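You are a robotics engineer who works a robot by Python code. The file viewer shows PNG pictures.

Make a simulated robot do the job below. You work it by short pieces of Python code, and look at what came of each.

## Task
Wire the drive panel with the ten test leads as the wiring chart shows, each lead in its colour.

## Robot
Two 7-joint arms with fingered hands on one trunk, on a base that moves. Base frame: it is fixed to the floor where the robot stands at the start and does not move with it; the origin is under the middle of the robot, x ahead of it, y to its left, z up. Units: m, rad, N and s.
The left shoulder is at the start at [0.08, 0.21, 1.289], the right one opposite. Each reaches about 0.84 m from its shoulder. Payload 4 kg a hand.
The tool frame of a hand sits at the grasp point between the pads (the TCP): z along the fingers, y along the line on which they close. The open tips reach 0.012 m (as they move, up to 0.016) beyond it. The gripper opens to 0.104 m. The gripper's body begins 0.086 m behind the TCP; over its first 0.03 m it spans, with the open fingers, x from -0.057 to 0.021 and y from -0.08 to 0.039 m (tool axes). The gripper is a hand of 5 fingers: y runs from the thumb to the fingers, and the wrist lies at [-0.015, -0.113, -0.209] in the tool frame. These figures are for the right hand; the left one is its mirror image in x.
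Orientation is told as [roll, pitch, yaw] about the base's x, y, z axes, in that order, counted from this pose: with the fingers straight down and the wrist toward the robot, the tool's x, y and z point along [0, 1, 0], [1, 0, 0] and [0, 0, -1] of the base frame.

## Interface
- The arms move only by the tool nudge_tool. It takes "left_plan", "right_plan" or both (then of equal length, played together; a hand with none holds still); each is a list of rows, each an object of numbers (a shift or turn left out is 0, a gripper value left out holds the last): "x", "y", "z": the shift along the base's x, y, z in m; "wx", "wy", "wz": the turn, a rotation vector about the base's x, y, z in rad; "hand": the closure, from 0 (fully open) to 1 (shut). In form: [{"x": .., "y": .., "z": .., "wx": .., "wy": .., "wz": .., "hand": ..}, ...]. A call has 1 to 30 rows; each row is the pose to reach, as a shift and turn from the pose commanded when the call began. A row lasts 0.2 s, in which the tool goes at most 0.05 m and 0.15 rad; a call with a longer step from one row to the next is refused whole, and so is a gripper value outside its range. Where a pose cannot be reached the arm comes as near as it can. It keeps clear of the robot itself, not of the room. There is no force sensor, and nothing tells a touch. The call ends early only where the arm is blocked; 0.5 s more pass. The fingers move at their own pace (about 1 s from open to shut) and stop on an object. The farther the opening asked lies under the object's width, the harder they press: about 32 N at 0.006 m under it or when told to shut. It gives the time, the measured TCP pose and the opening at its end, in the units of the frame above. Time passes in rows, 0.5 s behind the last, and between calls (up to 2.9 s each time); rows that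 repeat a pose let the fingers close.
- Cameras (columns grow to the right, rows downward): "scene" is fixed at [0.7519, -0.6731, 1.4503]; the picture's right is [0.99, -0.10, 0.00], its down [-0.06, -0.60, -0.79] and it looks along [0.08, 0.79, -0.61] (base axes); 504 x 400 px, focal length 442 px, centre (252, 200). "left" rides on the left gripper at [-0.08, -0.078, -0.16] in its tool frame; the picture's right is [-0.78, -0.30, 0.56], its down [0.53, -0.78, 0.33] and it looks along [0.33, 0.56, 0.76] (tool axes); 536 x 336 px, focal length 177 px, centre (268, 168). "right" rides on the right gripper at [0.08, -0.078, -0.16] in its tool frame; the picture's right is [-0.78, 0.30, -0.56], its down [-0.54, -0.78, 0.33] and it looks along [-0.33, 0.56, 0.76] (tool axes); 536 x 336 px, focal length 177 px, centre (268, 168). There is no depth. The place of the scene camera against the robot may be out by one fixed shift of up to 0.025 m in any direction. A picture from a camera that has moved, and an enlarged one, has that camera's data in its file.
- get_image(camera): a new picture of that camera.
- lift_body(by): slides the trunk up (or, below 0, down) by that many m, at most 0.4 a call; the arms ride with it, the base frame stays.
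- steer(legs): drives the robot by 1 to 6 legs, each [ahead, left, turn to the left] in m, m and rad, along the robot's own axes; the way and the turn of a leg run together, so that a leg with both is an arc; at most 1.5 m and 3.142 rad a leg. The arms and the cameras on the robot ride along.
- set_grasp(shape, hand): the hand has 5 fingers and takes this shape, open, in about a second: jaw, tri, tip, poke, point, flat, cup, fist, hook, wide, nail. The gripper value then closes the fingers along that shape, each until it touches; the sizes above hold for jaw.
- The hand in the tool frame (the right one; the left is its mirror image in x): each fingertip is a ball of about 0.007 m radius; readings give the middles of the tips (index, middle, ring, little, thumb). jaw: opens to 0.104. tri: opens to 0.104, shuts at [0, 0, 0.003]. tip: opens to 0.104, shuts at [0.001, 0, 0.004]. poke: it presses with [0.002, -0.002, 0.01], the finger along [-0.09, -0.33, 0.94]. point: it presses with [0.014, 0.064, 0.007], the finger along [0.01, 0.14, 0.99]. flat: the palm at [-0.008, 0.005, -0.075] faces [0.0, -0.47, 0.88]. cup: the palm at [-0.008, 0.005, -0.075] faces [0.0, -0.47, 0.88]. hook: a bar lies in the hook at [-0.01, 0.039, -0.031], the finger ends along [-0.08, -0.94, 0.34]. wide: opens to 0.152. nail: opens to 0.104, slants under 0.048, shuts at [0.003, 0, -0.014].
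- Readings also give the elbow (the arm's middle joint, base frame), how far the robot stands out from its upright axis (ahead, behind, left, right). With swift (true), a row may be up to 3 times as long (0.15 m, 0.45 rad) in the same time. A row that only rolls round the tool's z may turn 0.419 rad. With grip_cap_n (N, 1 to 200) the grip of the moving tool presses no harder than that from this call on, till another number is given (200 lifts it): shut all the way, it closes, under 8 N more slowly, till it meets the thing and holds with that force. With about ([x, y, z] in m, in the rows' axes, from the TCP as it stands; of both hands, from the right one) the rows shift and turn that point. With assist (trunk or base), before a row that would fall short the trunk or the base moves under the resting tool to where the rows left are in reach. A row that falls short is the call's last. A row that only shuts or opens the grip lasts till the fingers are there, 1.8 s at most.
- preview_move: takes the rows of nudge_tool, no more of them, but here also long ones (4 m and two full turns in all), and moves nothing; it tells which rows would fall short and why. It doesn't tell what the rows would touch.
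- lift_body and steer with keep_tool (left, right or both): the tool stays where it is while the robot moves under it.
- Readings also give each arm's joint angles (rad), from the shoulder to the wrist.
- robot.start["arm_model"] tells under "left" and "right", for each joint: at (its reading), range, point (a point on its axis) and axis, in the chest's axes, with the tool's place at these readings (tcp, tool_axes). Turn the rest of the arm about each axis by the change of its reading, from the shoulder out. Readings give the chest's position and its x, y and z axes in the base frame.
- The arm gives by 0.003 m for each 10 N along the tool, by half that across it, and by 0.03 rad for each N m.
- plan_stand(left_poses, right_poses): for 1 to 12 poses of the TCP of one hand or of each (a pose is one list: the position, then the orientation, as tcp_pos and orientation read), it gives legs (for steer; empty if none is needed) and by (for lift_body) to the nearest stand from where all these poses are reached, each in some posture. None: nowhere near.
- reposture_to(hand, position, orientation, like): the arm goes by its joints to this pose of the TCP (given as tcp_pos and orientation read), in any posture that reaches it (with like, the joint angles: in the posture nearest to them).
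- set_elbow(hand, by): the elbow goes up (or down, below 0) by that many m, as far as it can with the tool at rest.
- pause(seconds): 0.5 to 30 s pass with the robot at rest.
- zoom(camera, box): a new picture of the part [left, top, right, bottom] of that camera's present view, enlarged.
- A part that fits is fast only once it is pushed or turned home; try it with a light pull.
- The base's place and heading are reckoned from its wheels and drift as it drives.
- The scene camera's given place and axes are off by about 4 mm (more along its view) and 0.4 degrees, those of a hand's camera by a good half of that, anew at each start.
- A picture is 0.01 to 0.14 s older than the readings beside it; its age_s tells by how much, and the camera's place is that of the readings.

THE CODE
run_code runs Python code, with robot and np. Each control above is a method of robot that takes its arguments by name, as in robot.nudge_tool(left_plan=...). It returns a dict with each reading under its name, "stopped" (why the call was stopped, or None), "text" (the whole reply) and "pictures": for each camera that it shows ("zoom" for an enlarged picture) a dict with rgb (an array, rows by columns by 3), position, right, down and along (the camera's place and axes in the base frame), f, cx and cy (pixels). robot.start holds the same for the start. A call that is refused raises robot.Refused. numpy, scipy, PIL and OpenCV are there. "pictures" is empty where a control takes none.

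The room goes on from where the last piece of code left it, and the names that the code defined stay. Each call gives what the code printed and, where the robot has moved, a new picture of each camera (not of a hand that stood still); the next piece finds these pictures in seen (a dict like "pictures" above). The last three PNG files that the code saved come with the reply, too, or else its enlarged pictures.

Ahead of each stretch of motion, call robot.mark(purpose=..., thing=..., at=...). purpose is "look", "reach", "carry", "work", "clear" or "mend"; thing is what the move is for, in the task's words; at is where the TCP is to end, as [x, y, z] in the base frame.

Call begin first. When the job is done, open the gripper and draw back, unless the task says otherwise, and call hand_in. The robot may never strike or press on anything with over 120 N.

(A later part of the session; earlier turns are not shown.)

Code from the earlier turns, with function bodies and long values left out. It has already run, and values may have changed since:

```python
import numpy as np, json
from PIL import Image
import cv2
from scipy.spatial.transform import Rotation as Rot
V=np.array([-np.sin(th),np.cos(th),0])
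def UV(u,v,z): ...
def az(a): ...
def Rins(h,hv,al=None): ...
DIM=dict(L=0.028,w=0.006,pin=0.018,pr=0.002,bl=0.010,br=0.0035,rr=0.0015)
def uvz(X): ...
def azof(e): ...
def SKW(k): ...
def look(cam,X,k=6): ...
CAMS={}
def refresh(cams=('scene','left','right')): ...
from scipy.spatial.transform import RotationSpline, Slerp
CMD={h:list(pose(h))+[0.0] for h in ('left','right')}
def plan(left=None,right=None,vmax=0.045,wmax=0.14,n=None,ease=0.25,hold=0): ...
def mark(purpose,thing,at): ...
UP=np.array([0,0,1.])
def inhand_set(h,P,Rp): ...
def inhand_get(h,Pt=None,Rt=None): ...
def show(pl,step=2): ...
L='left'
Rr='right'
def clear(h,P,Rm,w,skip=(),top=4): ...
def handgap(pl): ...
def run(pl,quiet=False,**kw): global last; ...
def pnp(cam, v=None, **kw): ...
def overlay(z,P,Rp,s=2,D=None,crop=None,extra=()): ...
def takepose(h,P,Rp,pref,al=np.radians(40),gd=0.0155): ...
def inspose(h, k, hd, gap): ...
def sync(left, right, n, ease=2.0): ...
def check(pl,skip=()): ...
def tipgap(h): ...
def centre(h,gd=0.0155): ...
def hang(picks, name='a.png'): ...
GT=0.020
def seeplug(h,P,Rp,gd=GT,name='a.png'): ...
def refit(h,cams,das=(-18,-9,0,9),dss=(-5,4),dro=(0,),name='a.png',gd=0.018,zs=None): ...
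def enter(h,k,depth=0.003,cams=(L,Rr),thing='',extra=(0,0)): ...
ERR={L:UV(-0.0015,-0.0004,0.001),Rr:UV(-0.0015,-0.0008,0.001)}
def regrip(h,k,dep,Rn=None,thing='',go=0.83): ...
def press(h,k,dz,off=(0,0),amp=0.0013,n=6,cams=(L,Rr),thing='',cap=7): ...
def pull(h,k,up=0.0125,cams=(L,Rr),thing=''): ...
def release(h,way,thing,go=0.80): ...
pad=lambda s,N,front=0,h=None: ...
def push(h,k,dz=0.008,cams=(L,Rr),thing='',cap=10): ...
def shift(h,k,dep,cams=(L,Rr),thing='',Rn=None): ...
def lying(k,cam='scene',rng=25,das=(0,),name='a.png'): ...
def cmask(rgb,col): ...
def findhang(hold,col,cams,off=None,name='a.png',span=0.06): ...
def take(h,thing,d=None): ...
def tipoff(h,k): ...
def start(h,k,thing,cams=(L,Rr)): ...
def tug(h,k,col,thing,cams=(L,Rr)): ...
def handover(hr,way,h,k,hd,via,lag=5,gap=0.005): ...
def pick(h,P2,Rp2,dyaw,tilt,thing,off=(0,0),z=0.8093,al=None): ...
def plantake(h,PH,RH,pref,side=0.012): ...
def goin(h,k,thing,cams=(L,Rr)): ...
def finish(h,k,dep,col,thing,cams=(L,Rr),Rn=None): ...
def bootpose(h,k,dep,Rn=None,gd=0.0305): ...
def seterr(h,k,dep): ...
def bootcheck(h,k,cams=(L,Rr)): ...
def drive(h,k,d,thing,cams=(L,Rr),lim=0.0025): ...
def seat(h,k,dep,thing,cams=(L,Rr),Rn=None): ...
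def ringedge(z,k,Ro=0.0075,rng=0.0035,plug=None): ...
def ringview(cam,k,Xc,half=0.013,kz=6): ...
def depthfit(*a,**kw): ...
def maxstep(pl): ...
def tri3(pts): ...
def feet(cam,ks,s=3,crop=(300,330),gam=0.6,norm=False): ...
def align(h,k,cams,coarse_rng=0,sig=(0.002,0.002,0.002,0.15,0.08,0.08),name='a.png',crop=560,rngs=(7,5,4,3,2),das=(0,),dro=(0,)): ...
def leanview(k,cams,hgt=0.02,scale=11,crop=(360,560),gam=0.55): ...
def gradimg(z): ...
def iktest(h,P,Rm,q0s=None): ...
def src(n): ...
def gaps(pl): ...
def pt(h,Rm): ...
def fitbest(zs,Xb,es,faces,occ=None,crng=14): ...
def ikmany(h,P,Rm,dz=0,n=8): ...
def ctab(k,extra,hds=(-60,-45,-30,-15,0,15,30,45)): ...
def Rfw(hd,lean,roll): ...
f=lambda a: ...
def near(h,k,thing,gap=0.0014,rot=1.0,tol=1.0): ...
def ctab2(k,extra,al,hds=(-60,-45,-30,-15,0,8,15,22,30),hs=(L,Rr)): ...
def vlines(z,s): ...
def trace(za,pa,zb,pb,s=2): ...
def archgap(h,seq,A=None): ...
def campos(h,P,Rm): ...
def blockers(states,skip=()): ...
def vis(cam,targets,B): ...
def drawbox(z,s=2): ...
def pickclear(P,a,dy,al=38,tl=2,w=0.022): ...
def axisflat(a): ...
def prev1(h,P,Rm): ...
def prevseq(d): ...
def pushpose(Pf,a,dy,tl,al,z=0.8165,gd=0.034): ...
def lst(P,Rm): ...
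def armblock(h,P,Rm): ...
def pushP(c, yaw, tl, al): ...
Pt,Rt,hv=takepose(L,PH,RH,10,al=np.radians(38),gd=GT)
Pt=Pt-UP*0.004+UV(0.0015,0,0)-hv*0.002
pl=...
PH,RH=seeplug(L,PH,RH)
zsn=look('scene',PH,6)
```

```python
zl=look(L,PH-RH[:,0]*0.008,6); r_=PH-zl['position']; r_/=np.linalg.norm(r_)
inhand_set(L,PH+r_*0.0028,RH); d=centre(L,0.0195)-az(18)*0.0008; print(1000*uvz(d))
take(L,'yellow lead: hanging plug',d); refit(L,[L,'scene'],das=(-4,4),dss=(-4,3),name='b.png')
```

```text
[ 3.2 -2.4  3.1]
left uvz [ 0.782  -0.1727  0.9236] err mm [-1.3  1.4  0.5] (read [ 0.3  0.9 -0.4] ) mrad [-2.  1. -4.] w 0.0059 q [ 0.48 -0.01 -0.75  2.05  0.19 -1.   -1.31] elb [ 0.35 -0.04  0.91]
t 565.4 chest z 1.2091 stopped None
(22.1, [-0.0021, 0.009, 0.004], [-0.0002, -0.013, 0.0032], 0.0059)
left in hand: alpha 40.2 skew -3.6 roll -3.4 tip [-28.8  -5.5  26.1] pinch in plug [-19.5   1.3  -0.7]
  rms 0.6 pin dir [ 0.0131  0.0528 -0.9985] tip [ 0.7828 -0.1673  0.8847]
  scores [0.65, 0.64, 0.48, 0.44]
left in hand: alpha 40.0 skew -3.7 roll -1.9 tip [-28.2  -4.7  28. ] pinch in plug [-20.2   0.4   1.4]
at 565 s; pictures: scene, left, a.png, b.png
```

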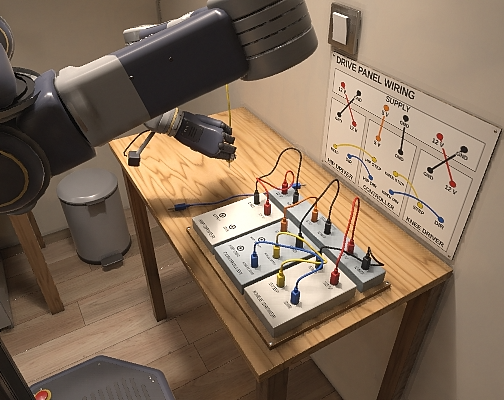

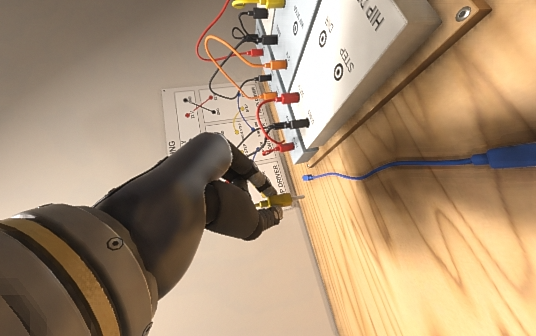

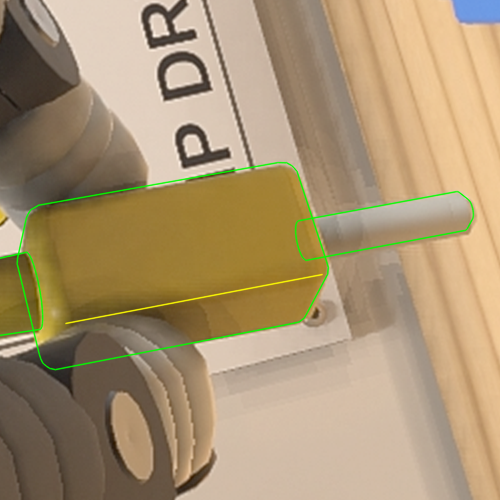

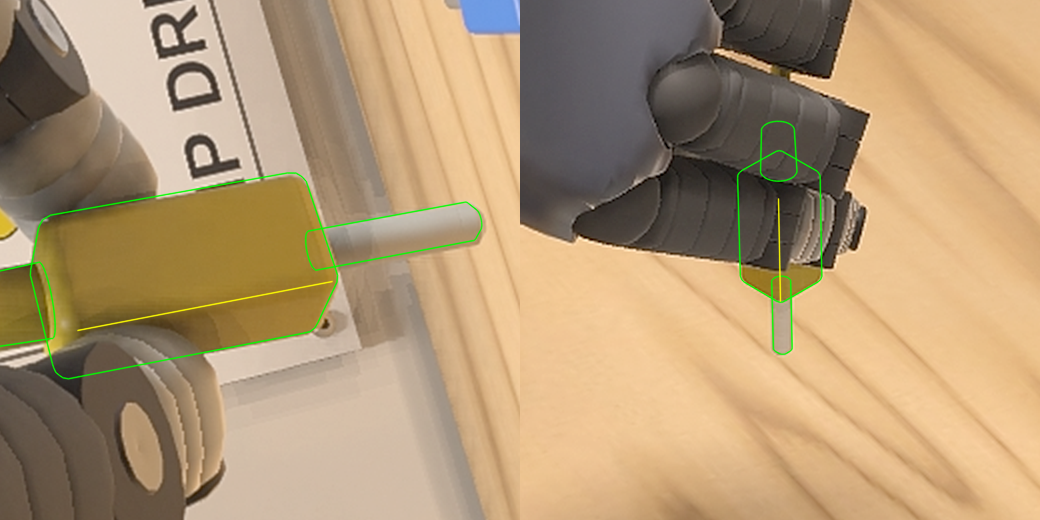

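```python
def poly(*pts): 
    p_=[UV(*a) for a in pts]; return np.concatenate([np.linspace(p_[i],p_[i+1],12) for i in range(len(p_)-1)])
CORD=np.r_[poly((0.70,-0.429,0.877),(0.705,-0.435,0.905),(0.745,-0.49,0.92),(0.77,-0.53,0.915),(0.72,-0.54,0.9)),poly((0.748,-0.429,0.877),(0.755,-0.435,0.905),(0.785,-0.48,0.915),(0.72,-0.49,0.9))]
ERR[L]=UV(-0.001,0.0008,0.0015)
Pi,Ri=inspose(L,'CHS',-38,0.005); Pi=Pi-ERR[L]; print(uvz(Pi),pt(L,Ri),clear(L,Pi-UP*0.015,Ri,0.018,top=4))
X=SKW('CHS'); tg=[X,X+UP*0.008,X+UP*0.018,X+UP*0.026]; res=[]
for u in (0.72,0.74,0.76,0.78):
  for v in (-0.45,-0.47,-0.49):
    for zz in (0.985,1.0):
      for hd in (-40,-30,-20,-10,0,10,25):
        P=UV(u,v,zz); Rm=Rfw(hd,57,90); dist=np.linalg.norm(P-Pi)
        if dist>0.168: continue
        B=blockers({L:(Pi-UP*0.003,Ri,0.012),Rr:(P,Rm,0.012)}); B=(np.r_[B[0],CORD],np.r_[B[1],np.full(len(CORD),0.002)]); c=campos(Rr,P,Rm)
        keep=list(CMD[L]); CMD[L]=[Pi,Ri,1]; g=handgap({Rr:[(P,Rm,1)]}); CMD[L]=keep
        if g<0.028: continue
        res.append((round(float(vis(c,tg,B)[:2].min()),1),vis(c,tg,B).round().tolist(),vis(CAMS['scene']['position'],tg,B).round().tolist(),u,v,zz,hd,round(dist,3),g,round(azof(c-X))))
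res.sort(key=lambda a:-a[0])
for r in res[:22]: print(r)
```

```text
[ 0.7434 -0.3763  0.8853] (-128, 50) [(16.3, 'blocks', 'thumb tip'), (19.3, 'blocks', 'index tip'), (25.6, 'CKS', 'index tip'), (26.1, 'CKD', 'index mid')]
(11.6, [13.0, 12.0, 4.0, -2.0], [3.0, 1.0, -3.0, -7.0], 0.74, -0.49, 0.985, 25, np.float64(0.151), 0.072, -117)
(11.6, [15.0, 12.0, 4.0, -2.0], [3.0, 4.0, -3.0, -5.0], 0.76, -0.49, 0.985, 25, np.float64(0.152), 0.071, -114)
(10.1, [13.0, 10.0, 3.0, -3.0], [-3.0, -7.0, -12.0, -14.0], 0.72, -0.49, 0.985, -10, np.float64(0.153), 0.064, -143)
(10.0, [12.0, 10.0, 4.0, -1.0], [3.0, 4.0, -3.0, -5.0], 0.78, -0.49, 0.985, 25, np.float64(0.156), 0.075, -110)
(9.5, [10.0, 11.0, 3.0, -3.0], [3.0, 1.0, -4.0, -9.0], 0.72, -0.47, 0.985, 0, np.float64(0.139), 0.048, -140)
(9.3, [11.0, 9.0, 2.0, -4.0], [3.0, 1.0, -4.0, -8.0], 0.74, -0.49, 0.985, -10, np.float64(0.151), 0.063, -141)
(9.3, [12.0, 9.0, 3.0, -3.0], [3.0, 4.0, -3.0, -5.0], 0.74, -0.49, 1.0, 25, np.float64(0.162), 0.079, -117)
(9.1, [14.0, 9.0, 3.0, -2.0], [3.0, 4.0, -3.0, -5.0], 0.76, -0.47, 0.985, 25, np.float64(0.138), 0.054, -116)
(9.0, [14.0, 9.0, 2.0, -4.0], [3.0, 4.0, -3.0, -5.0], 0.72, -0.45, 0.985, 0, np.float64(0.126), 0.03, -143)
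(8.8, [15.0, 9.0, 2.0, -4.0], [3.0, 4.0, -3.0, -6.0], 0.72, -0.47, 0.985, -10, np.float64(0.139), 0.046, -147)
(8.7, [11.0, 9.0, 1.0, -5.0], [3.0, 4.0, -3.0, -5.0], 0.72, -0.47, 1.0, 0, np.float64(0.15), 0.055, -140)
(8.7, [10.0, 9.0, 4.0, -3.0], [3.0, 3.0, -3.0, -5.0], 0.74, -0.47, 0.985, 25, np.float64(0.137), 0.054, -119)
(8.6, [14.0, 9.0, 1.0, -5.0], [1.0, -4.0, -9.0, -11.0], 0.72, -0.49, 0.985, -20, np.float64(0.153), 0.061, -150)
(8.6, [9.0, 9.0, 1.0, -4.0], [2.0, -1.0, -4.0, -7.0], 0.76, -0.49, 0.985, -10, np.float64(0.152), 0.064, -138)
(8.2, [14.0, 8.0, 1.0, -5.0], [3.0, 4.0, -3.0, -5.0], 0.72, -0.49, 1.0, -10, np.float64(0.163), 0.071, -143)
(8.2, [12.0, 8.0, 1.0, -5.0], [3.0, 4.0, -3.0, -5.0], 0.74, -0.45, 0.985, 0, np.float64(0.124), 0.031, -140)
(8.1, [13.0, 8.0, 1.0, -4.0], [3.0, 4.0, -3.0, -5.0], 0.72, -0.47, 0.985, -30, np.float64(0.139), 0.04, -162)
(8.1, [9.0, 8.0, 1.0, -5.0], [3.0, 4.0, -3.0, -5.0], 0.74, -0.47, 1.0, 0, np.float64(0.148), 0.056, -137)
(8.0, [13.0, 8.0, 1.0, -4.0], [3.0, 4.0, -3.0, -5.0], 0.72, -0.47, 0.985, -20, np.float64(0.139), 0.043, -154)
(7.9, [13.0, 8.0, 1.0, -5.0], [3.0, 4.0, -3.0, -5.0], 0.72, -0.45, 0.985, -10, np.float64(0.126), 0.029, -151)
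(7.9, [13.0, 8.0, 1.0, -4.0], [3.0, 2.0, -3.0, -7.0], 0.72, -0.49, 0.985, -30, np.float64(0.153), 0.058, -157)
(7.9, [10.0, 8.0, 4.0, -2.0], [-12.0, -15.0, -14.0, -10.0], 0.72, -0.49, 0.985, 25, np.float64(0.153), 0.076, -121)
at 565 s; pictures: none, as the robot has not moved
```

```python
Rm=Slerp([0,1],Rot.from_matrix([CMD[L][1],Ri]))([0.2,0.55,0.9]).as_matrix()
left=[(UV(0.795,-0.178,0.938),Rm[0]),(UV(0.755,-0.235,0.945),Rm[1]),(UV(0.735,-0.335,0.925),Rm[2]),(Pi,Ri)]
right=[(UV(0.752,-0.185,1.115),Rfw(10,54,72)),(UV(0.74,-0.315,1.095),Rfw(5,56,86)),(UV(0.738,-0.44,1.025),Rfw(0,57,90)),(UV(0.738,-0.47,0.985),Rfw(-3,57,90))]
pl=sync(left,right,18); print(gaps(pl)); check(pl)
```

```text
[0.032 0.06  0.054 0.056 0.058 0.059 0.059 0.059 0.058 0.06  0.061 0.062
 0.062 0.059 0.054 0.051 0.048 0.047]
left min margin 0.53 max err 0.0 max dq 0.11
right min margin 0.13 max err 0.0 max dq 0.21
hand gap 0.032
left tightest ((30.7, 'CKS', 'index tip'), 17)
right tightest ((99.0, 'KS', 'thumb tip'), 17)
tcp dist [0.2   0.185 0.181 0.176 0.171 0.166 0.157 0.143 0.137]
left max step 0.024 0.067
right max step 0.027 0.052
['every row is in reach']
at 565 s; pictures: scene
```

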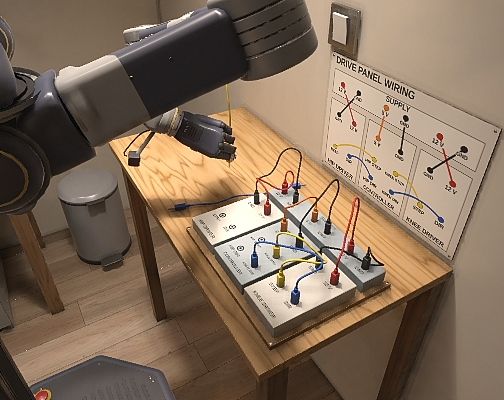

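```python
right=[(UV(0.755,-0.185,1.115),Rfw(10,54,72)),(UV(0.755,-0.315,1.09),Rfw(5,56,86)),(UV(0.752,-0.44,1.02),Rfw(0,57,90)),(UV(0.745,-0.472,0.985),Rfw(-3,57,90))]
pl=sync(left,right,18); g=handgap(pl); pv_=prevseq(pl); print(g,pv_); show(pl,0)
TH='yellow lead plug into HIP STEP of controller'
if g>0.028 and 'every row' in pv_[0]:
    mark('carry',TH,Pi); run(pl); pnp(L); pnp(Rr); align(L,'CHS',[L,Rr],coarse_rng=25,das=(-7,0,7)); print(tipgap(Rr),tipgap(L))
```

```text
0.032 ['every row is in reach']
left min margin 0.53 max err 0.0 max dq 0.11
right min margin 0.15 max err 0.0 max dq 0.21
left uvz [ 0.7422 -0.3752  0.8866] err mm [-1.2  1.1  1.3] (read [ 0.5  1.  -0.3] ) mrad [-1. -3. -0.] w 0.0047 q [ 0.22  0.42 -0.83  1.56  1.13 -1.09 -1.97] elb [ 0.48 -0.01  0.93]
right uvz [ 0.7432 -0.4722  0.9861] err mm [-1.8 -0.2  1.1] (read [-0.2 -1.6  1.6] ) mrad [1. 4. 2.] w 0.0086 q [ 1.51  1.64 -2.06  2.17  0.56 -0.02 -0.42] elb [ 0.37 -0.77  1.24]
t 570.1 chest z 1.2086 stopped None
left 4 mean off mm [-0.55  1.63] score 0.93
  pnp left 4 [-0.1 -1.1  0.4  0.5  1.  -0.7] px 0.04
right 4 mean off mm [-0.8 -1. ] score 0.94
  pnp right 4 [ 0.3 -1.   1.   1.3  0.  -1. ] px 0.03
  rings [('left', 0.91, 0.08), ('right', 0.91, 0.09)]
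left in hand: alpha 39.5 skew -4.3 roll -4.2 tip [-28.1  -5.7  27.4] pinch in plug [-20.2  -0.4   0.8]
  score [0.62 0.53] tip-socket mm [-0.4  0.3  5.6] tilt deg [0.2 0.6]
(23.4, [0.0009, 0.0083, 0.0044], [-0.0001, -0.0149, 0.0019], 0.0086) (21.1, [-0.001, 0.0071, 0.0042], [0.0, -0.0139, 0.0031], 0.0047)
at 570 s; pictures: scene, right, left, a.png
```

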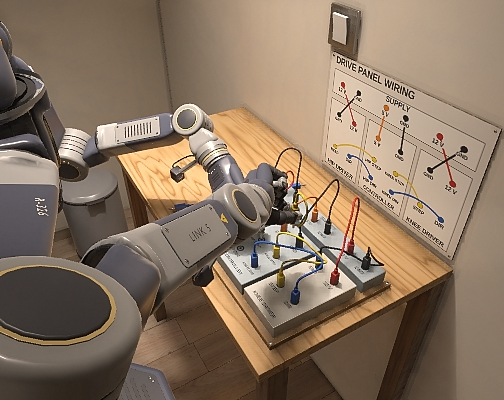

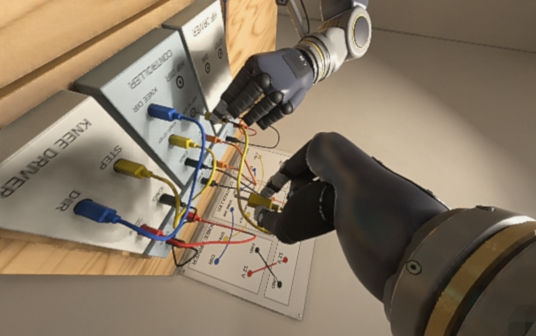

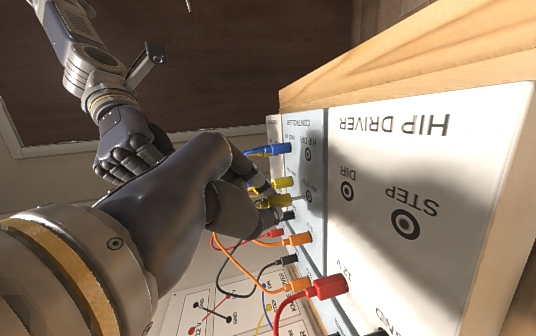

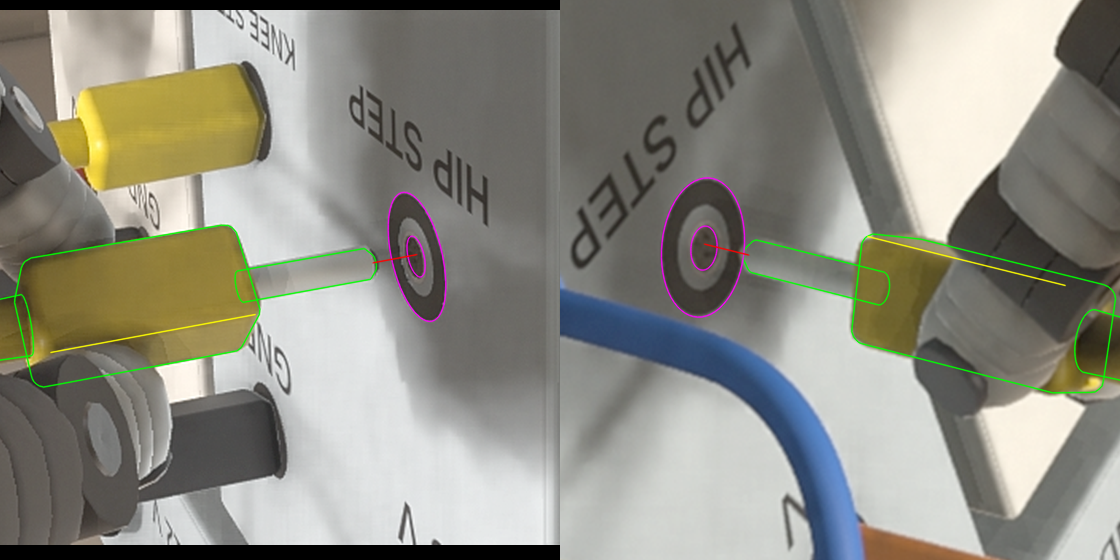

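```python
dep=near(L,'CHS',TH); print(dep)
```

```text
left 4 mean off mm [0.55 2.35] score 0.91
  pnp left 4 [-0.4 -2.4 -0.  -0.5 -0.   0.7] px 0.03
right 4 mean off mm [-0.75 -1.27] score 0.92
  pnp right 3 [ 0.3 -0.6  0.7  2.1  0.4 -1. ] px 0.03
left uvz [ 0.7418 -0.3759  0.8829] err mm [-2.1  0.2  1.7] (read [0.2 0.4 1.5] ) mrad [ 1.  2. -2.] w 0.0047 q [ 0.23  0.41 -0.83  1.55  1.14 -1.09 -1.99] elb [ 0.47 -0.01  0.93]
t 570.8 chest z 1.2086 stopped None
  rings [('left', 0.8, 0.07), ('right', 0.82, 0.17)]
left in hand: alpha 39.5 skew -4.4 roll -4.7 tip [-28.1  -5.9  27.2] pinch in plug [-20.1  -0.3   0.6]
  score [0.59 0.45] tip-socket mm [-0.5  0.5  1.5] tilt deg [-0.1  0.4]
left 4 mean off mm [1.7 0.7] score 0.91
  pnp left 4 [-0.8 -1.4 -0.5 -0.3 -0.2  1.6] px 0.06
right 4 mean off mm [-0.02 -0.05] score 0.93
  pnp right 4 [ 0.2 -1.   1.2  1.3 -0.1 -0.5] px 0.03
left uvz [ 0.7422 -0.3771  0.8777] err mm [-2.2 -0.5  1.5] (read [-0.1  1.   0.9] ) mrad [ 0.  2. -2.] w 0.0045 q [ 0.22  0.4  -0.83  1.53  1.14 -1.08 -2.01] elb [ 0.47 -0.01  0.93]
t 571.7 chest z 1.2087 stopped None
  rings [('left', 0.81, 0.07), ('right', 0.81, 0.09)]
left in hand: alpha 39.3 skew -5.7 roll -5.8 tip [-27.9  -6.6  27. ] pinch in plug [-20.3  -0.3   1. ]
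  score [0.55 0.44] tip-socket mm [ 0.4 -0.1 -3.4] tilt deg [0.5 1.4]
left uvz [ 0.7418 -0.3761  0.8718] err mm [-2.8 -0.2  3.6] (read [-1.5  0.   2.7] ) mrad [-1.  1. -2.] w 0.0044 q [ 0.23  0.39 -0.83  1.52  1.15 -1.07 -2.03] elb [ 0.47 -0.01  0.92]
t 572.9 chest z 1.2083 stopped None
left 4 mean off mm [ 1.05 -0.33] score 0.88
  pnp left 3 [-0.2 -0.4 -0.5 -0.7 -0.1 -0.5] px 0.05
right 3 mean off mm [-1.47 -0.77] score 0.95
  pnp right 3 [ 1.2 -0.5  0.6  0.7 -0.3 -0.2] px 0.02
  rings [('left', 0.75, 0.13), ('right', 0.7, 0.17)]
left in hand: alpha 41.0 skew -6.7 roll -6.5 tip [-27.   -6.7  27.5] pinch in plug [-19.5   0.3   0.4]
  score [0.47 0.4 ] tip-socket mm [ 0.4  0.1 -9.5] tilt deg [2.4 1.1]
(22.3, [-0.0019, 0.0087, 0.0047], [0.0011, -0.0133, 0.003], 0.0044)
0.009459772809210856
at 573 s; pictures: scene, left, a.png
```

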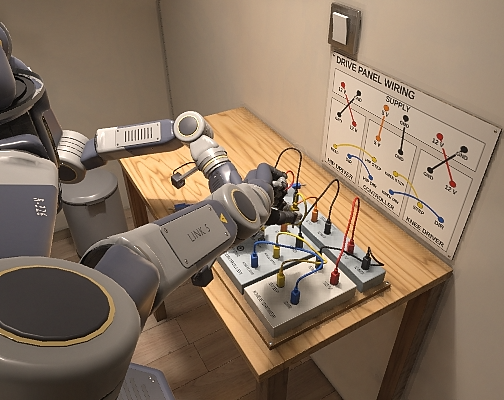

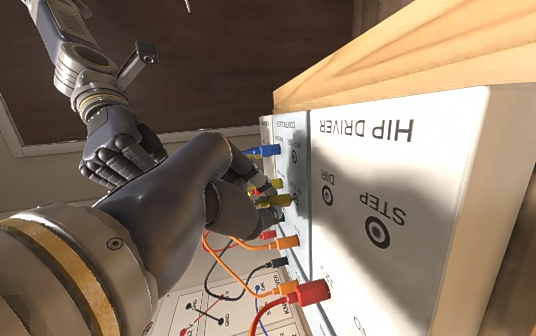

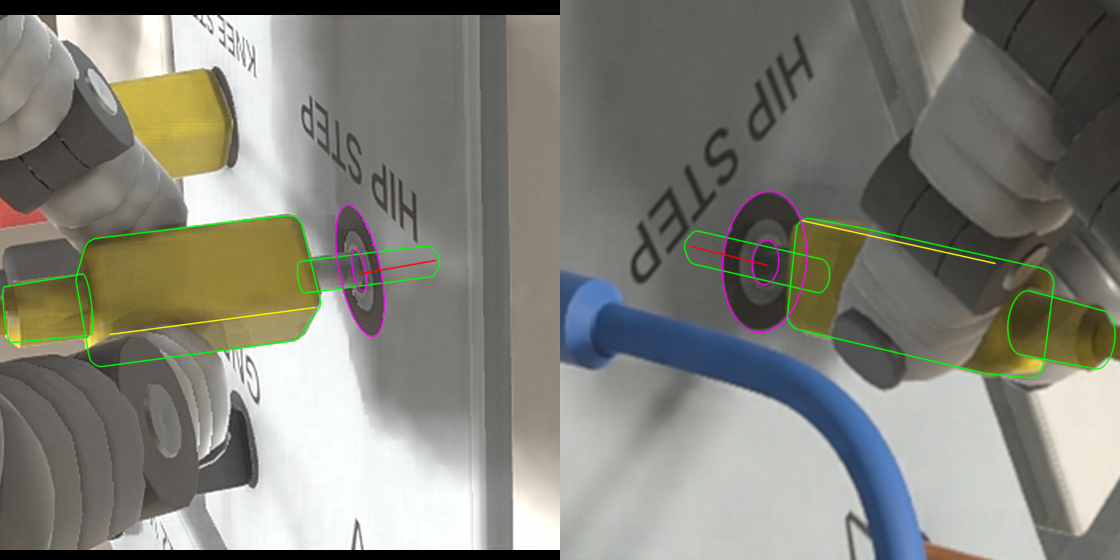

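```python
ERR[L]=UV(-0.0017,-0.0007,0)
d=finish(L,'CHS',dep,'yellow',TH,Rn=Rins(L,az(-38),np.radians(38)))
Image.fromarray(np.hstack([feet(Rr,['CHS','CKS'],norm=True),feet(L,['CHS','CKS'],norm=True)])).save('b.png')
```

```text
ERR [-2.1  0.3  2. ]
left uvz [ 0.7431 -0.3745  0.8826] err mm [-2.4  1.9  2.2] (read [-1.3  1.1  1.7] ) mrad [-4.  0. -0.] w 0.006 q [ 0.25  0.4  -0.87  1.57  1.08 -1.06 -2.  ] elb [ 0.47 -0.01  0.93]
t 577.0 chest z 1.2087 stopped None
left 4 mean off mm [0.75 1.35] score 0.9
  pnp left 3 [-0.2 -1.9 -0.5  0.2  0.1 -1.1] px 0.06
right 3 mean off mm [-1.47 -0.83] score 0.96
  pnp right 3 [ 1.2 -0.4  0.6  0.7 -0.3 -0.2] px 0.01
(18.0, [-0.0005, 0.0076, 0.0043], [-0.0001, -0.0103, 0.0029], 0.006)
  depth mm 9.6 lateral [-0.5 -0.2] tilt [1.8 1.4] face az 46 score 0.46
left in hand: alpha 38.5 skew -2.4 roll -5.8 tip [-37.4  -3.3  32.9] pinch in plug [-31.    0.1   0.2]
  boot grip: gap 18.0 fore/aft mm 0.3 up mm 0.1
left uvz [ 0.7437 -0.3723  0.8712] err mm [-3.5  2.5  7.8] (read [-2.   1.6  7.1] ) mrad [-9. -8. -3.] w 0.0046 q [ 0.26  0.38 -0.87  1.54  1.09 -1.04 -2.05] elb [ 0.46 -0.01  0.93]
t 578.7 chest z 1.208 stopped None
left 3 mean off mm [-0.2  2. ] score 0.91
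  pnp left 3 [ 0.5 -2.3 -0.2  0.2  0.2 -0.3] px 0.03
right 3 mean off mm [-1.37 -0.67] score 0.95
  pnp right 3 [ 1.1 -0.5  0.6  0.8 -0.3 -0.2] px 0.02
  depth mm 15.9 lateral [0.  0.2] tilt [-0.1  0.7] face az 47 score 0.81
left in hand: alpha 37.0 skew -0.9 roll -4.9 tip [-33.7  -1.6  29.6] pinch in plug [-27.5  -1.8   0.9]
(21.0, [-0.0007, 0.0111, 0.005], [0.004, -0.0092, 0.0027], 0.0046)
left uvz [ 0.7449 -0.3739  0.876 ] err mm [-2.3  0.9  2.6] (read [-0.6  0.5  2.2] ) mrad [-5.  0. -2.] w 0.0056 q [ 0.25  0.4  -0.87  1.55  1.09 -1.05 -2.02] elb [ 0.47 -0.01  0.93]
t 579.6 chest z 1.2094 stopped None
left 3 mean off mm [0.4  1.13] score 0.92
  pnp left 3 [ 0.4 -1.9 -0.6  0.4  0.2 -0.3] px 0.02
right 3 mean off mm [-1.4  -0.83] score 0.95
  pnp right 3 [ 1.2 -0.4  0.7  0.5 -0.3  0.4] px 0.01
  depth mm 15.9 lateral [0.1 0.2] tilt [-0.7  0.4] face az 47 score 0.72
left in hand: alpha 37.2 skew -0.1 roll -4.8 tip [-38.   -1.4  31.3] pinch in plug [-30.9  -1.4   0.2]
(18.0, [-0.001, 0.009, 0.004], [0.0001, -0.0088, 0.0016], 0.0056)
HELD
at 580 s; pictures: scene, left, a.png, b.png
```

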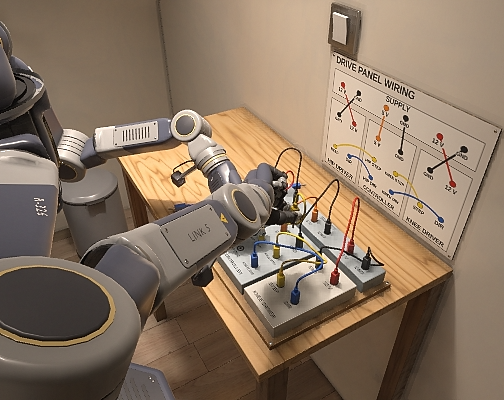

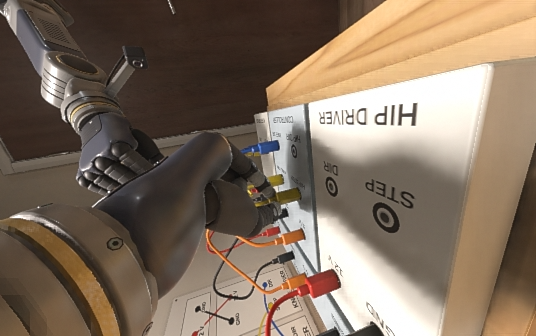

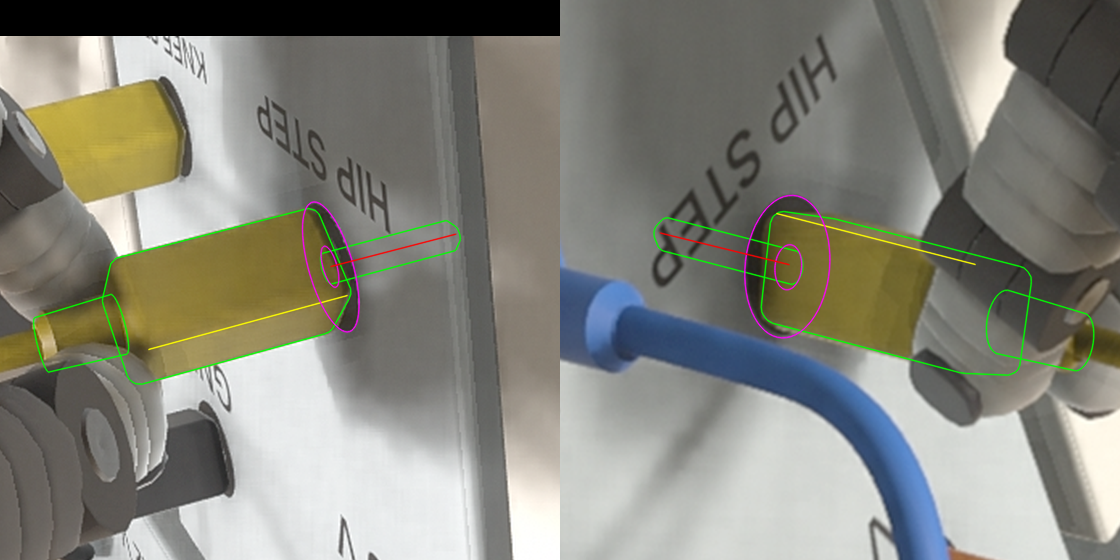

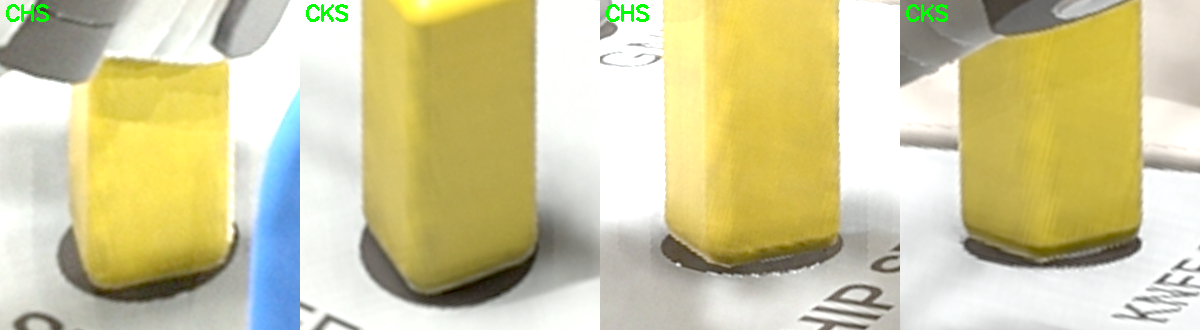

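```python
refit(Rr,[Rr,L],das=(-8,0,8),dss=(-4,4),name='b.png')
zr=look(Rr,UV(0.765,-0.43,0.95),2); Image.fromarray((255*(cv2.resize(zr['rgb'],None,fx=2,fy=2,interpolation=cv2.INTER_CUBIC)/255.)**0.7).astype(np.uint8)).save('a.png')
ERR[Rr]=UV(-0.0025,-0.0005,0.0008)
Pi,Ri=inspose(Rr,'HS',-8,0.005); Pi=Pi-ERR[Rr]; print(uvz(Pi),pt(Rr,Ri),clear(Rr,Pi-UP*0.015,Ri,0.018,top=3))
seqL=release(L,[(UV(0.715,-0.325,0.93),Rfw(-38,52,-90),0.78),(UV(0.725,-0.22,0.95),Rfw(-35,52,-90)),(UV(0.765,-0.125,0.94),Rfw(-35,52,-90))],'')
Rm=Slerp([0,1],Rot.from_matrix([CMD[Rr][1],Ri]))([0.3,0.6,0.9]).as_matrix()
seqR=plan(right=[(UV(0.712,-0.425,0.985),Rm[0]),(UV(0.692,-0.345,0.962),Rm[1]),(Pi+UV(-0.008,-0.012,0.03),Rm[2]),(Pi,Ri)],vmax=0.026)[Rr]
lag=6; N=max(len(seqL),len(seqR)+lag); pl={L:pad(seqL,N,0,L),Rr:pad(seqR,N,N-len(seqR),Rr)}
print(gaps(pl)); check(pl,skip=('CHS',))
```

```text
scores [0.41, 0.41, 0.41, 0.38, 0.36, 0.25]
right in hand: alpha 19.6 skew -7.0 roll 2.8 tip [31.1 -8.2 16.4] pinch in plug [-17.4  -0.9   2.1]
[ 0.7118 -0.2628  0.8818] (83, 71) [(12.6, 'blocks', 'thumb tip'), (15.4, 'blocks', 'thumb prox'), (17.8, 'blocks', 'index tip')]
[0.057 0.057 0.057 0.06  0.075 0.104 0.135 0.157 0.172 0.185 0.192 0.177
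 0.154 0.131 0.109 0.092 0.085 0.084 0.084]
left min margin 0.47 max err 0.0 max dq 0.12
right min margin 0.15 max err 0.0 max dq 0.25
hand gap 0.057
left tightest ((20.5, 'blocks', 'thumb tip'), 0)
right tightest ((27.8, 'blocks', 'thumb tip'), 18)
tcp dist [0.148 0.147 0.154 0.212 0.248 0.269 0.232 0.187 0.16  0.159]
left max step 0.036 0.017
right max step 0.025 0.036
['every row is in reach']
at 580 s; pictures: scene, b.png, a.png
```

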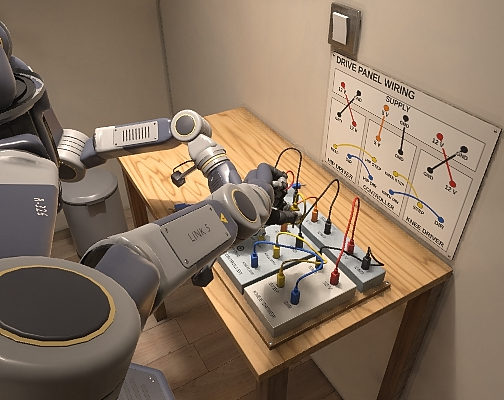

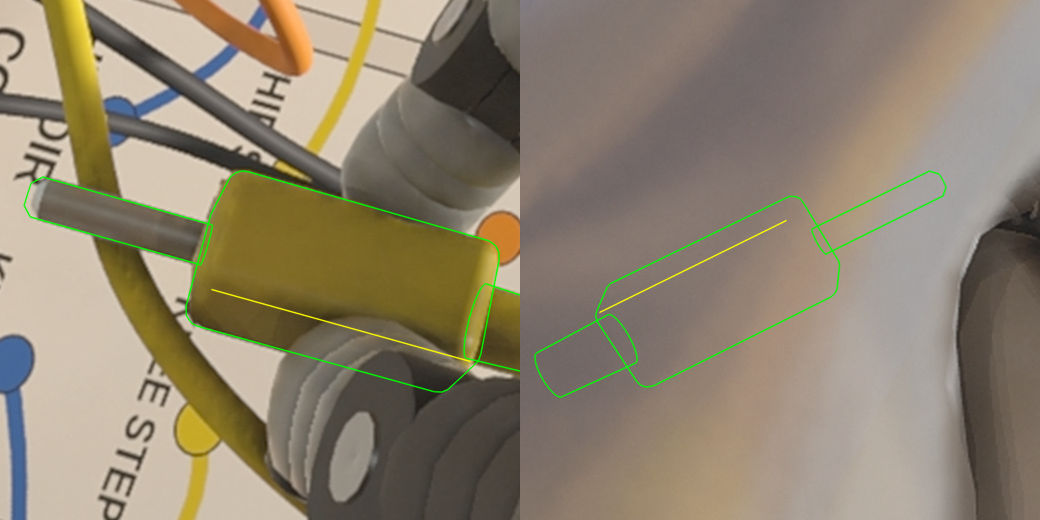

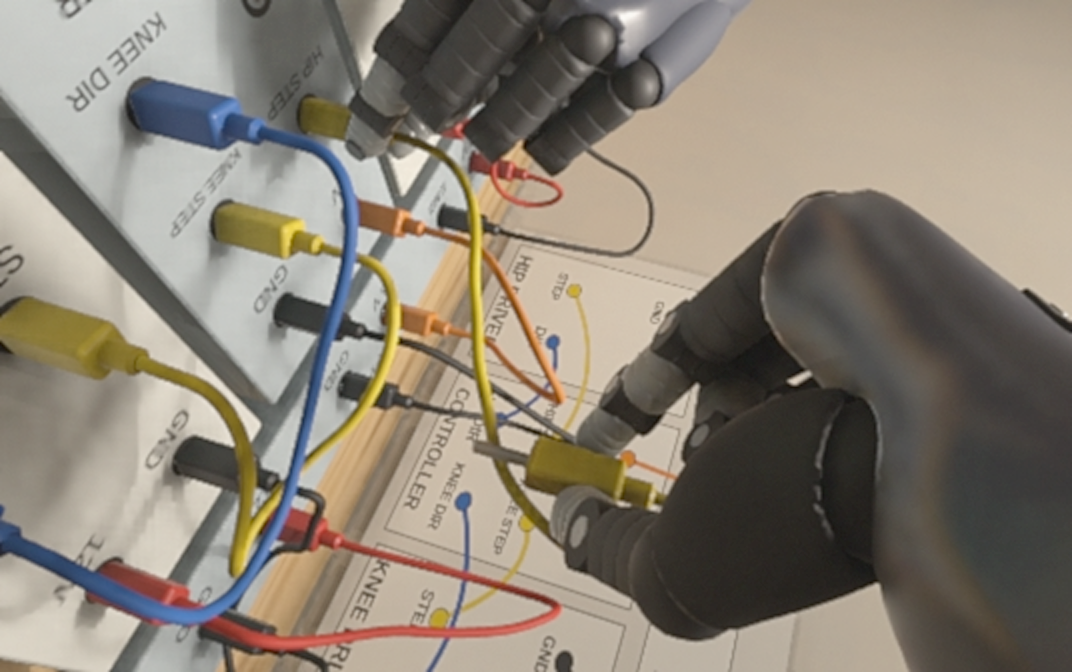

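```python
import inspect
refresh()
from PIL import Image
ims=[Image.fromarray(seen[c]['rgb']) for c in ['scene','left','right']]
z=robot.zoom(camera='scene',box=[150,60,450,300])
Image.fromarray(z['pictures']['zoom']['rgb']).save('a.png')
W=max(i.width for i in ims[1:])
im=Image.new('RGB',(1072,1344//2*2))
im.paste(ims[1].resize((1072,672),Image.LANCZOS),(0,0)); im.paste(ims[2].resize((1072,672),Image.LANCZOS),(0,672))
im.save('b.png')
for h in (L,Rr): print(h, uvz(CMD[h][0]))
print(type(pl), [ (k,len(v)) for k,v in pl.items()] if isinstance(pl,dict) else len(pl))
print(TH)
```

```text
left [ 0.7472 -0.3748  0.8734]
right [ 0.745 -0.472  0.985]
<class 'dict'> [('left', 19), ('right', 19)]
yellow lead plug into HIP STEP of controller
at 580 s; pictures: a.png, b.png
```

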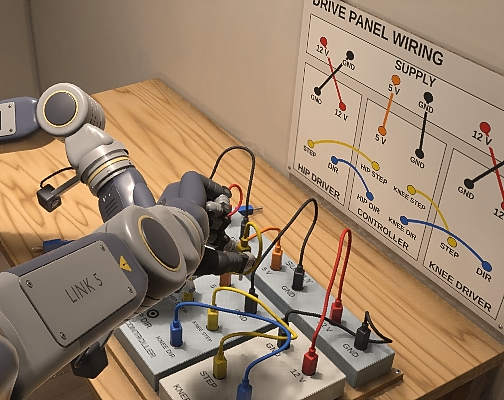

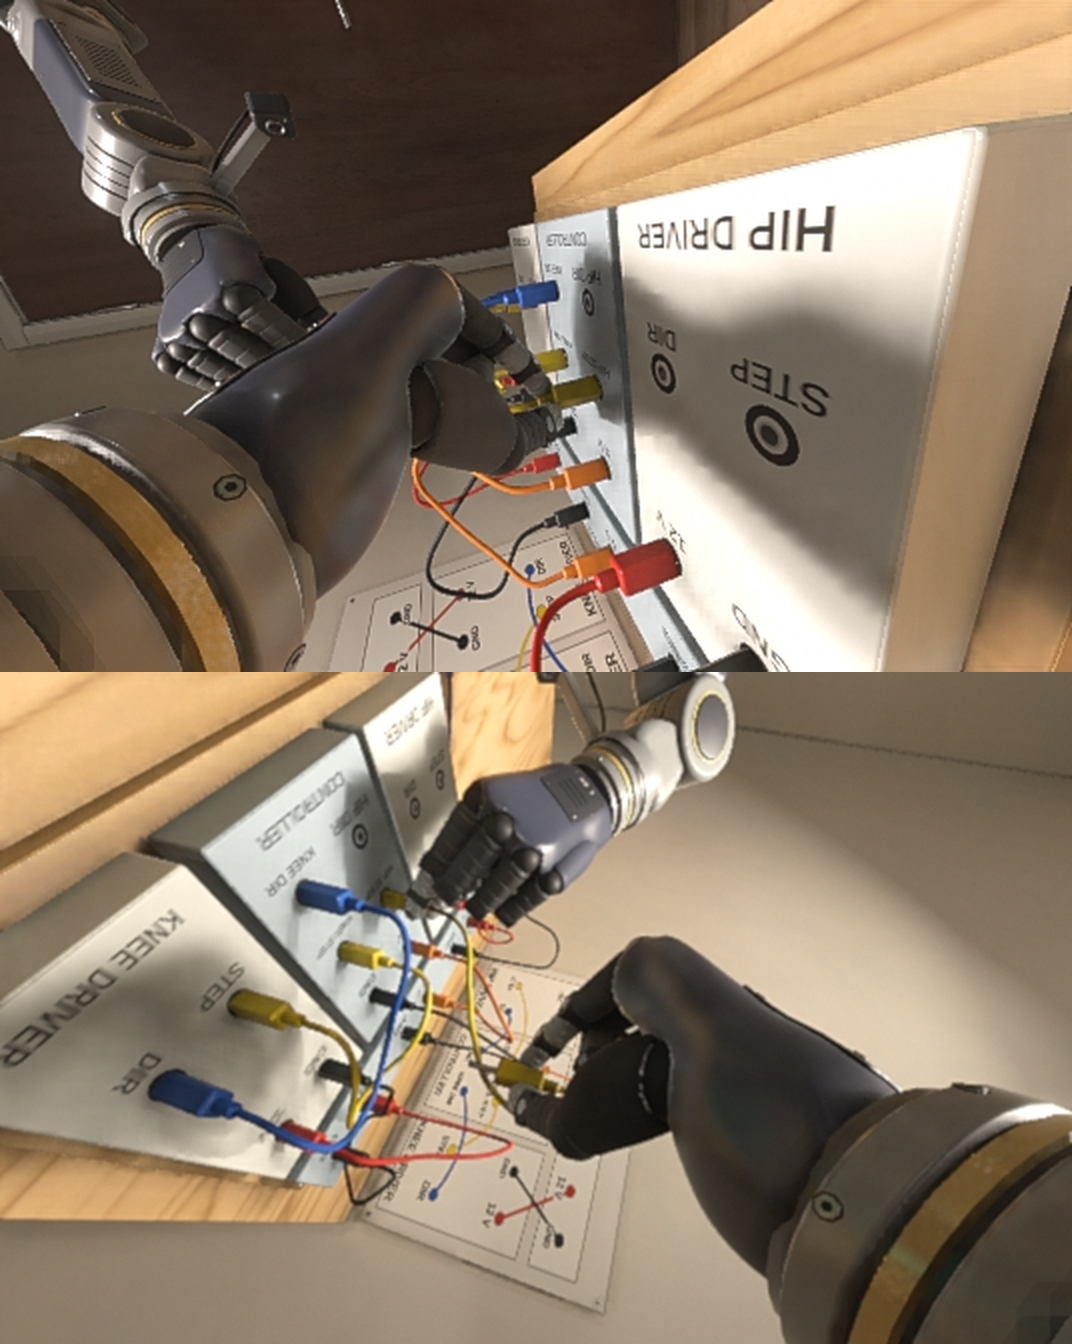

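```python
pnp(Rr)
refit(Rr,[Rr],das=(-5,5,12,19),dss=(-5,0,4),name='a.png')
P,Rp=inhand_get(Rr)
z=look(Rr,P,6); Image.fromarray(z['rgb']).resize((1072,672),Image.LANCZOS).save('b.png')
print(tipgap(Rr))
```

```text
right 3 mean off mm [ 0.   -0.03] score 0.96
  pnp right 3 [ 1.2 -0.3  0.7  0.5 -0.4  0.2] px 0.02
  scores [0.76, 0.76, 0.76, 0.76, 0.75, 0.74, 0.74, 0.74, 0.72, 0.52, 0.34, 0.3]
right in hand: alpha 25.9 skew -4.4 roll 3.5 tip [30.4 -7.3 18.4] pinch in plug [-17.6  -1.4   0.6]
(23.4, [0.0009, 0.0083, 0.0044], [-0.0001, -0.0149, 0.0019], 0.0086)
at 580 s; pictures: a.png, b.png
```

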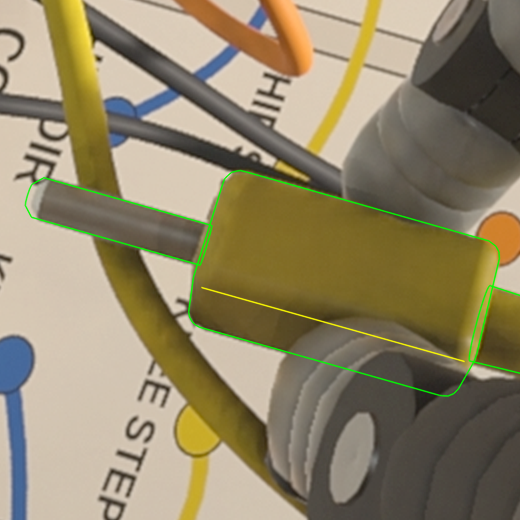

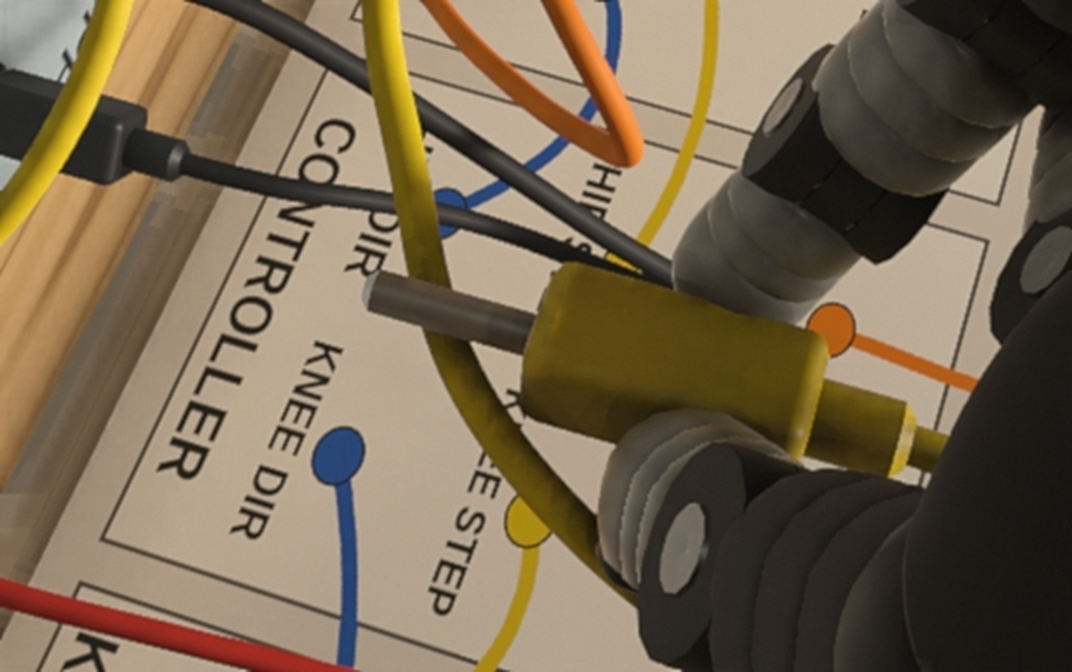

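```python
print([ (np.round(uvz(p[0]),3).tolist(), round(p[2],2)) for p in pl[Rr]][::2])
print([ (np.round(uvz(p[0]),3).tolist(), round(p[2],2)) for p in pl[L]][::2])
old=pl
Pi,Ri=inspose(Rr,'HS',-8,0.006); Pi=Pi-ERR[Rr]; print(uvz(Pi), uvz(old[Rr][-1][0]), np.degrees(Rot.from_matrix(Ri@old[Rr][-1][1].T).magnitude()))
R0r=CMD[Rr][1]
sl=Slerp([0,1],Rot.from_matrix([R0r,Ri]))
seqB=plan(right=[(UV(0.712,-0.425,0.985),sl(0.3).as_matrix()),(UV(0.692,-0.345,0.962),sl(0.7).as_matrix()),(Pi+UV(-0.004,-0.008,0.03),Ri),(Pi,Ri)],vmax=0.03)[Rr]
seqA=old[L]
while len(seqA)>1 and np.allclose(seqA[-1][0],seqA[-2][0]) and np.allclose(seqA[-1][1],seqA[-2][1]): seqA=seqA[:-1]
print(len(seqA),len(seqB))
N=max(len(seqA),len(seqB)+6)
pl={L:pad(seqA,N,0,L),Rr:pad(seqB,N,N-len(seqB),Rr)}
print(gaps(pl)); check(pl,skip=('CHS',))
```

```text
[([0.745, -0.472, 0.985], 1.0), ([0.745, -0.472, 0.985], 1.0), ([0.745, -0.472, 0.985], 1.0), ([0.743, -0.47, 0.985], 1.0), ([0.718, -0.438, 0.985], 1.0), ([0.7, -0.391, 0.979], 1.0), ([0.692, -0.344, 0.961], 1.0), ([0.697, -0.3, 0.937], 1.0), ([0.707, -0.268, 0.899], 1.0), ([0.712, -0.263, 0.882], 1.0)]
[([0.747, -0.375, 0.873], 0.8), ([0.742, -0.372, 0.878], 0.8), ([0.716, -0.332, 0.926], 0.78), ([0.719, -0.263, 0.946], 0.78), ([0.732, -0.192, 0.949], 0.78), ([0.761, -0.131, 0.942], 0.78), ([0.765, -0.125, 0.94], 0.78), ([0.765, -0.125, 0.94], 0.78), ([0.765, -0.125, 0.94], 0.78), ([0.765, -0.125, 0.94], 0.78)]
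[ 0.7135 -0.2623  0.8831] [ 0.7118 -0.2628  0.8818] 6.742924916265906
12 12
[0.057 0.057 0.057 0.06  0.075 0.104 0.134 0.153 0.165 0.176 0.181 0.164
 0.138 0.113 0.091 0.08  0.079 0.08 ]
left min margin 0.47 max err 0.0 max dq 0.12
right min margin 0.19 max err 0.0 max dq 0.23
hand gap 0.057
left tightest ((20.5, 'blocks', 'thumb tip'), 0)
right tightest ((29.5, 'blocks', 'thumb tip'), 17)
tcp dist [0.148 0.147 0.154 0.211 0.242 0.259 0.217 0.169 0.156]
left max step 0.036 0.017
right max step 0.027 0.024
['every row is in reach']
at 580 s; pictures: scene
```

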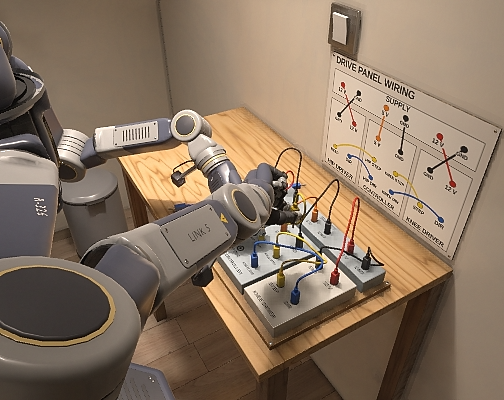

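```python
TH='yellow lead plug into STEP of hip driver'
mark('carry',TH,Pi)
ok=run(pl)
pnp(L);pnp(Rr)
zs=align(Rr,'HS',[Rr,L],coarse_rng=25,das=(-7,0,7))
```

```text
left uvz [ 0.7629 -0.125   0.9417] err mm [-2.1  0.   1.7] (read [-0.9  0.   1.1] ) mrad [-3.  2. -2.] w 0.0219 q [ 0.79  0.44 -0.62  1.69  1.34 -1.71 -2.24] elb [0.44 0.04 0.93]
right uvz [ 0.7098 -0.262   0.8831] err mm [-3.7  0.3  0. ] (read [-1.  -1.5 -0.1] ) mrad [-3. -1.  3.] w 0.0086 q [ 1.4   0.52 -2.43  2.   -0.65 -0.61 -0.17] elb [ 0.39 -0.63  0.96]
t 584.9 chest z 1.2081 stopped None
left 2 mean off mm [0.45 0.35] score 0.88
  pnp left 1 [-0.4 -0.3 -0.  -0.1  0.2 -0.3] px 0.0
  pnp right 0 [0. 0. 0. 0. 0. 0.] px None
  rings [('right', -0.98, 2.33), ('left', 0.82, 0.09)]
right in hand: alpha 33.1 skew -6.9 roll 1.9 tip [25.7 -9.5 25. ] pinch in plug [-17.3  -2.3   4.5]
  score [0.72 0.74] tip-socket mm [ 6.4 -2.6  6.4] tilt deg [ 6.7 -3.6]
at 585 s; pictures: scene, right, left, a.png
```

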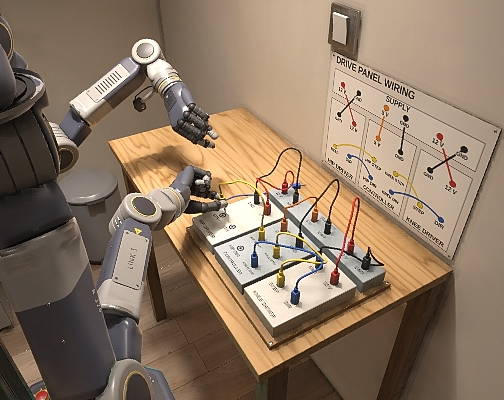

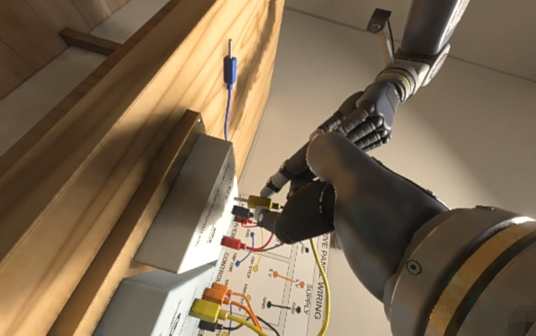

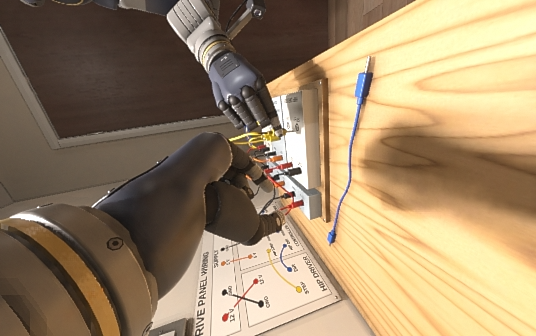

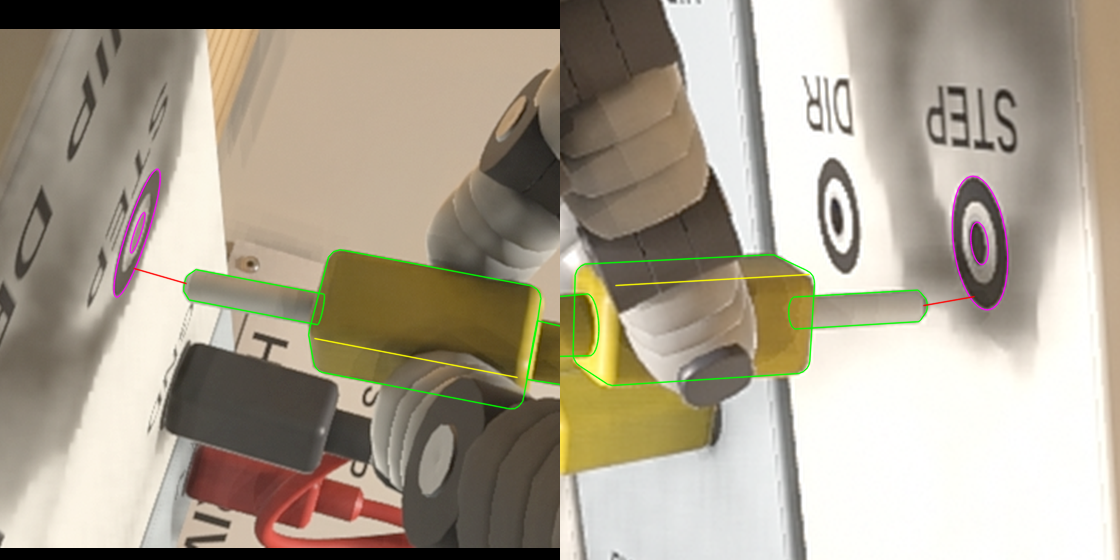

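```python
print(DIM, tipgap(Rr))
```

```text
{'L': 0.0253, 'w': 0.0059, 'pin': 0.0163, 'pr': 0.0018, 'bl': 0.009, 'br': 0.0034, 'rr': 0.0015} (23.4, [0.0009, 0.0083, 0.0044], [-0.0001, -0.0149, 0.0019], 0.0086)
at 585 s; pictures: none, as the robot has not moved
```

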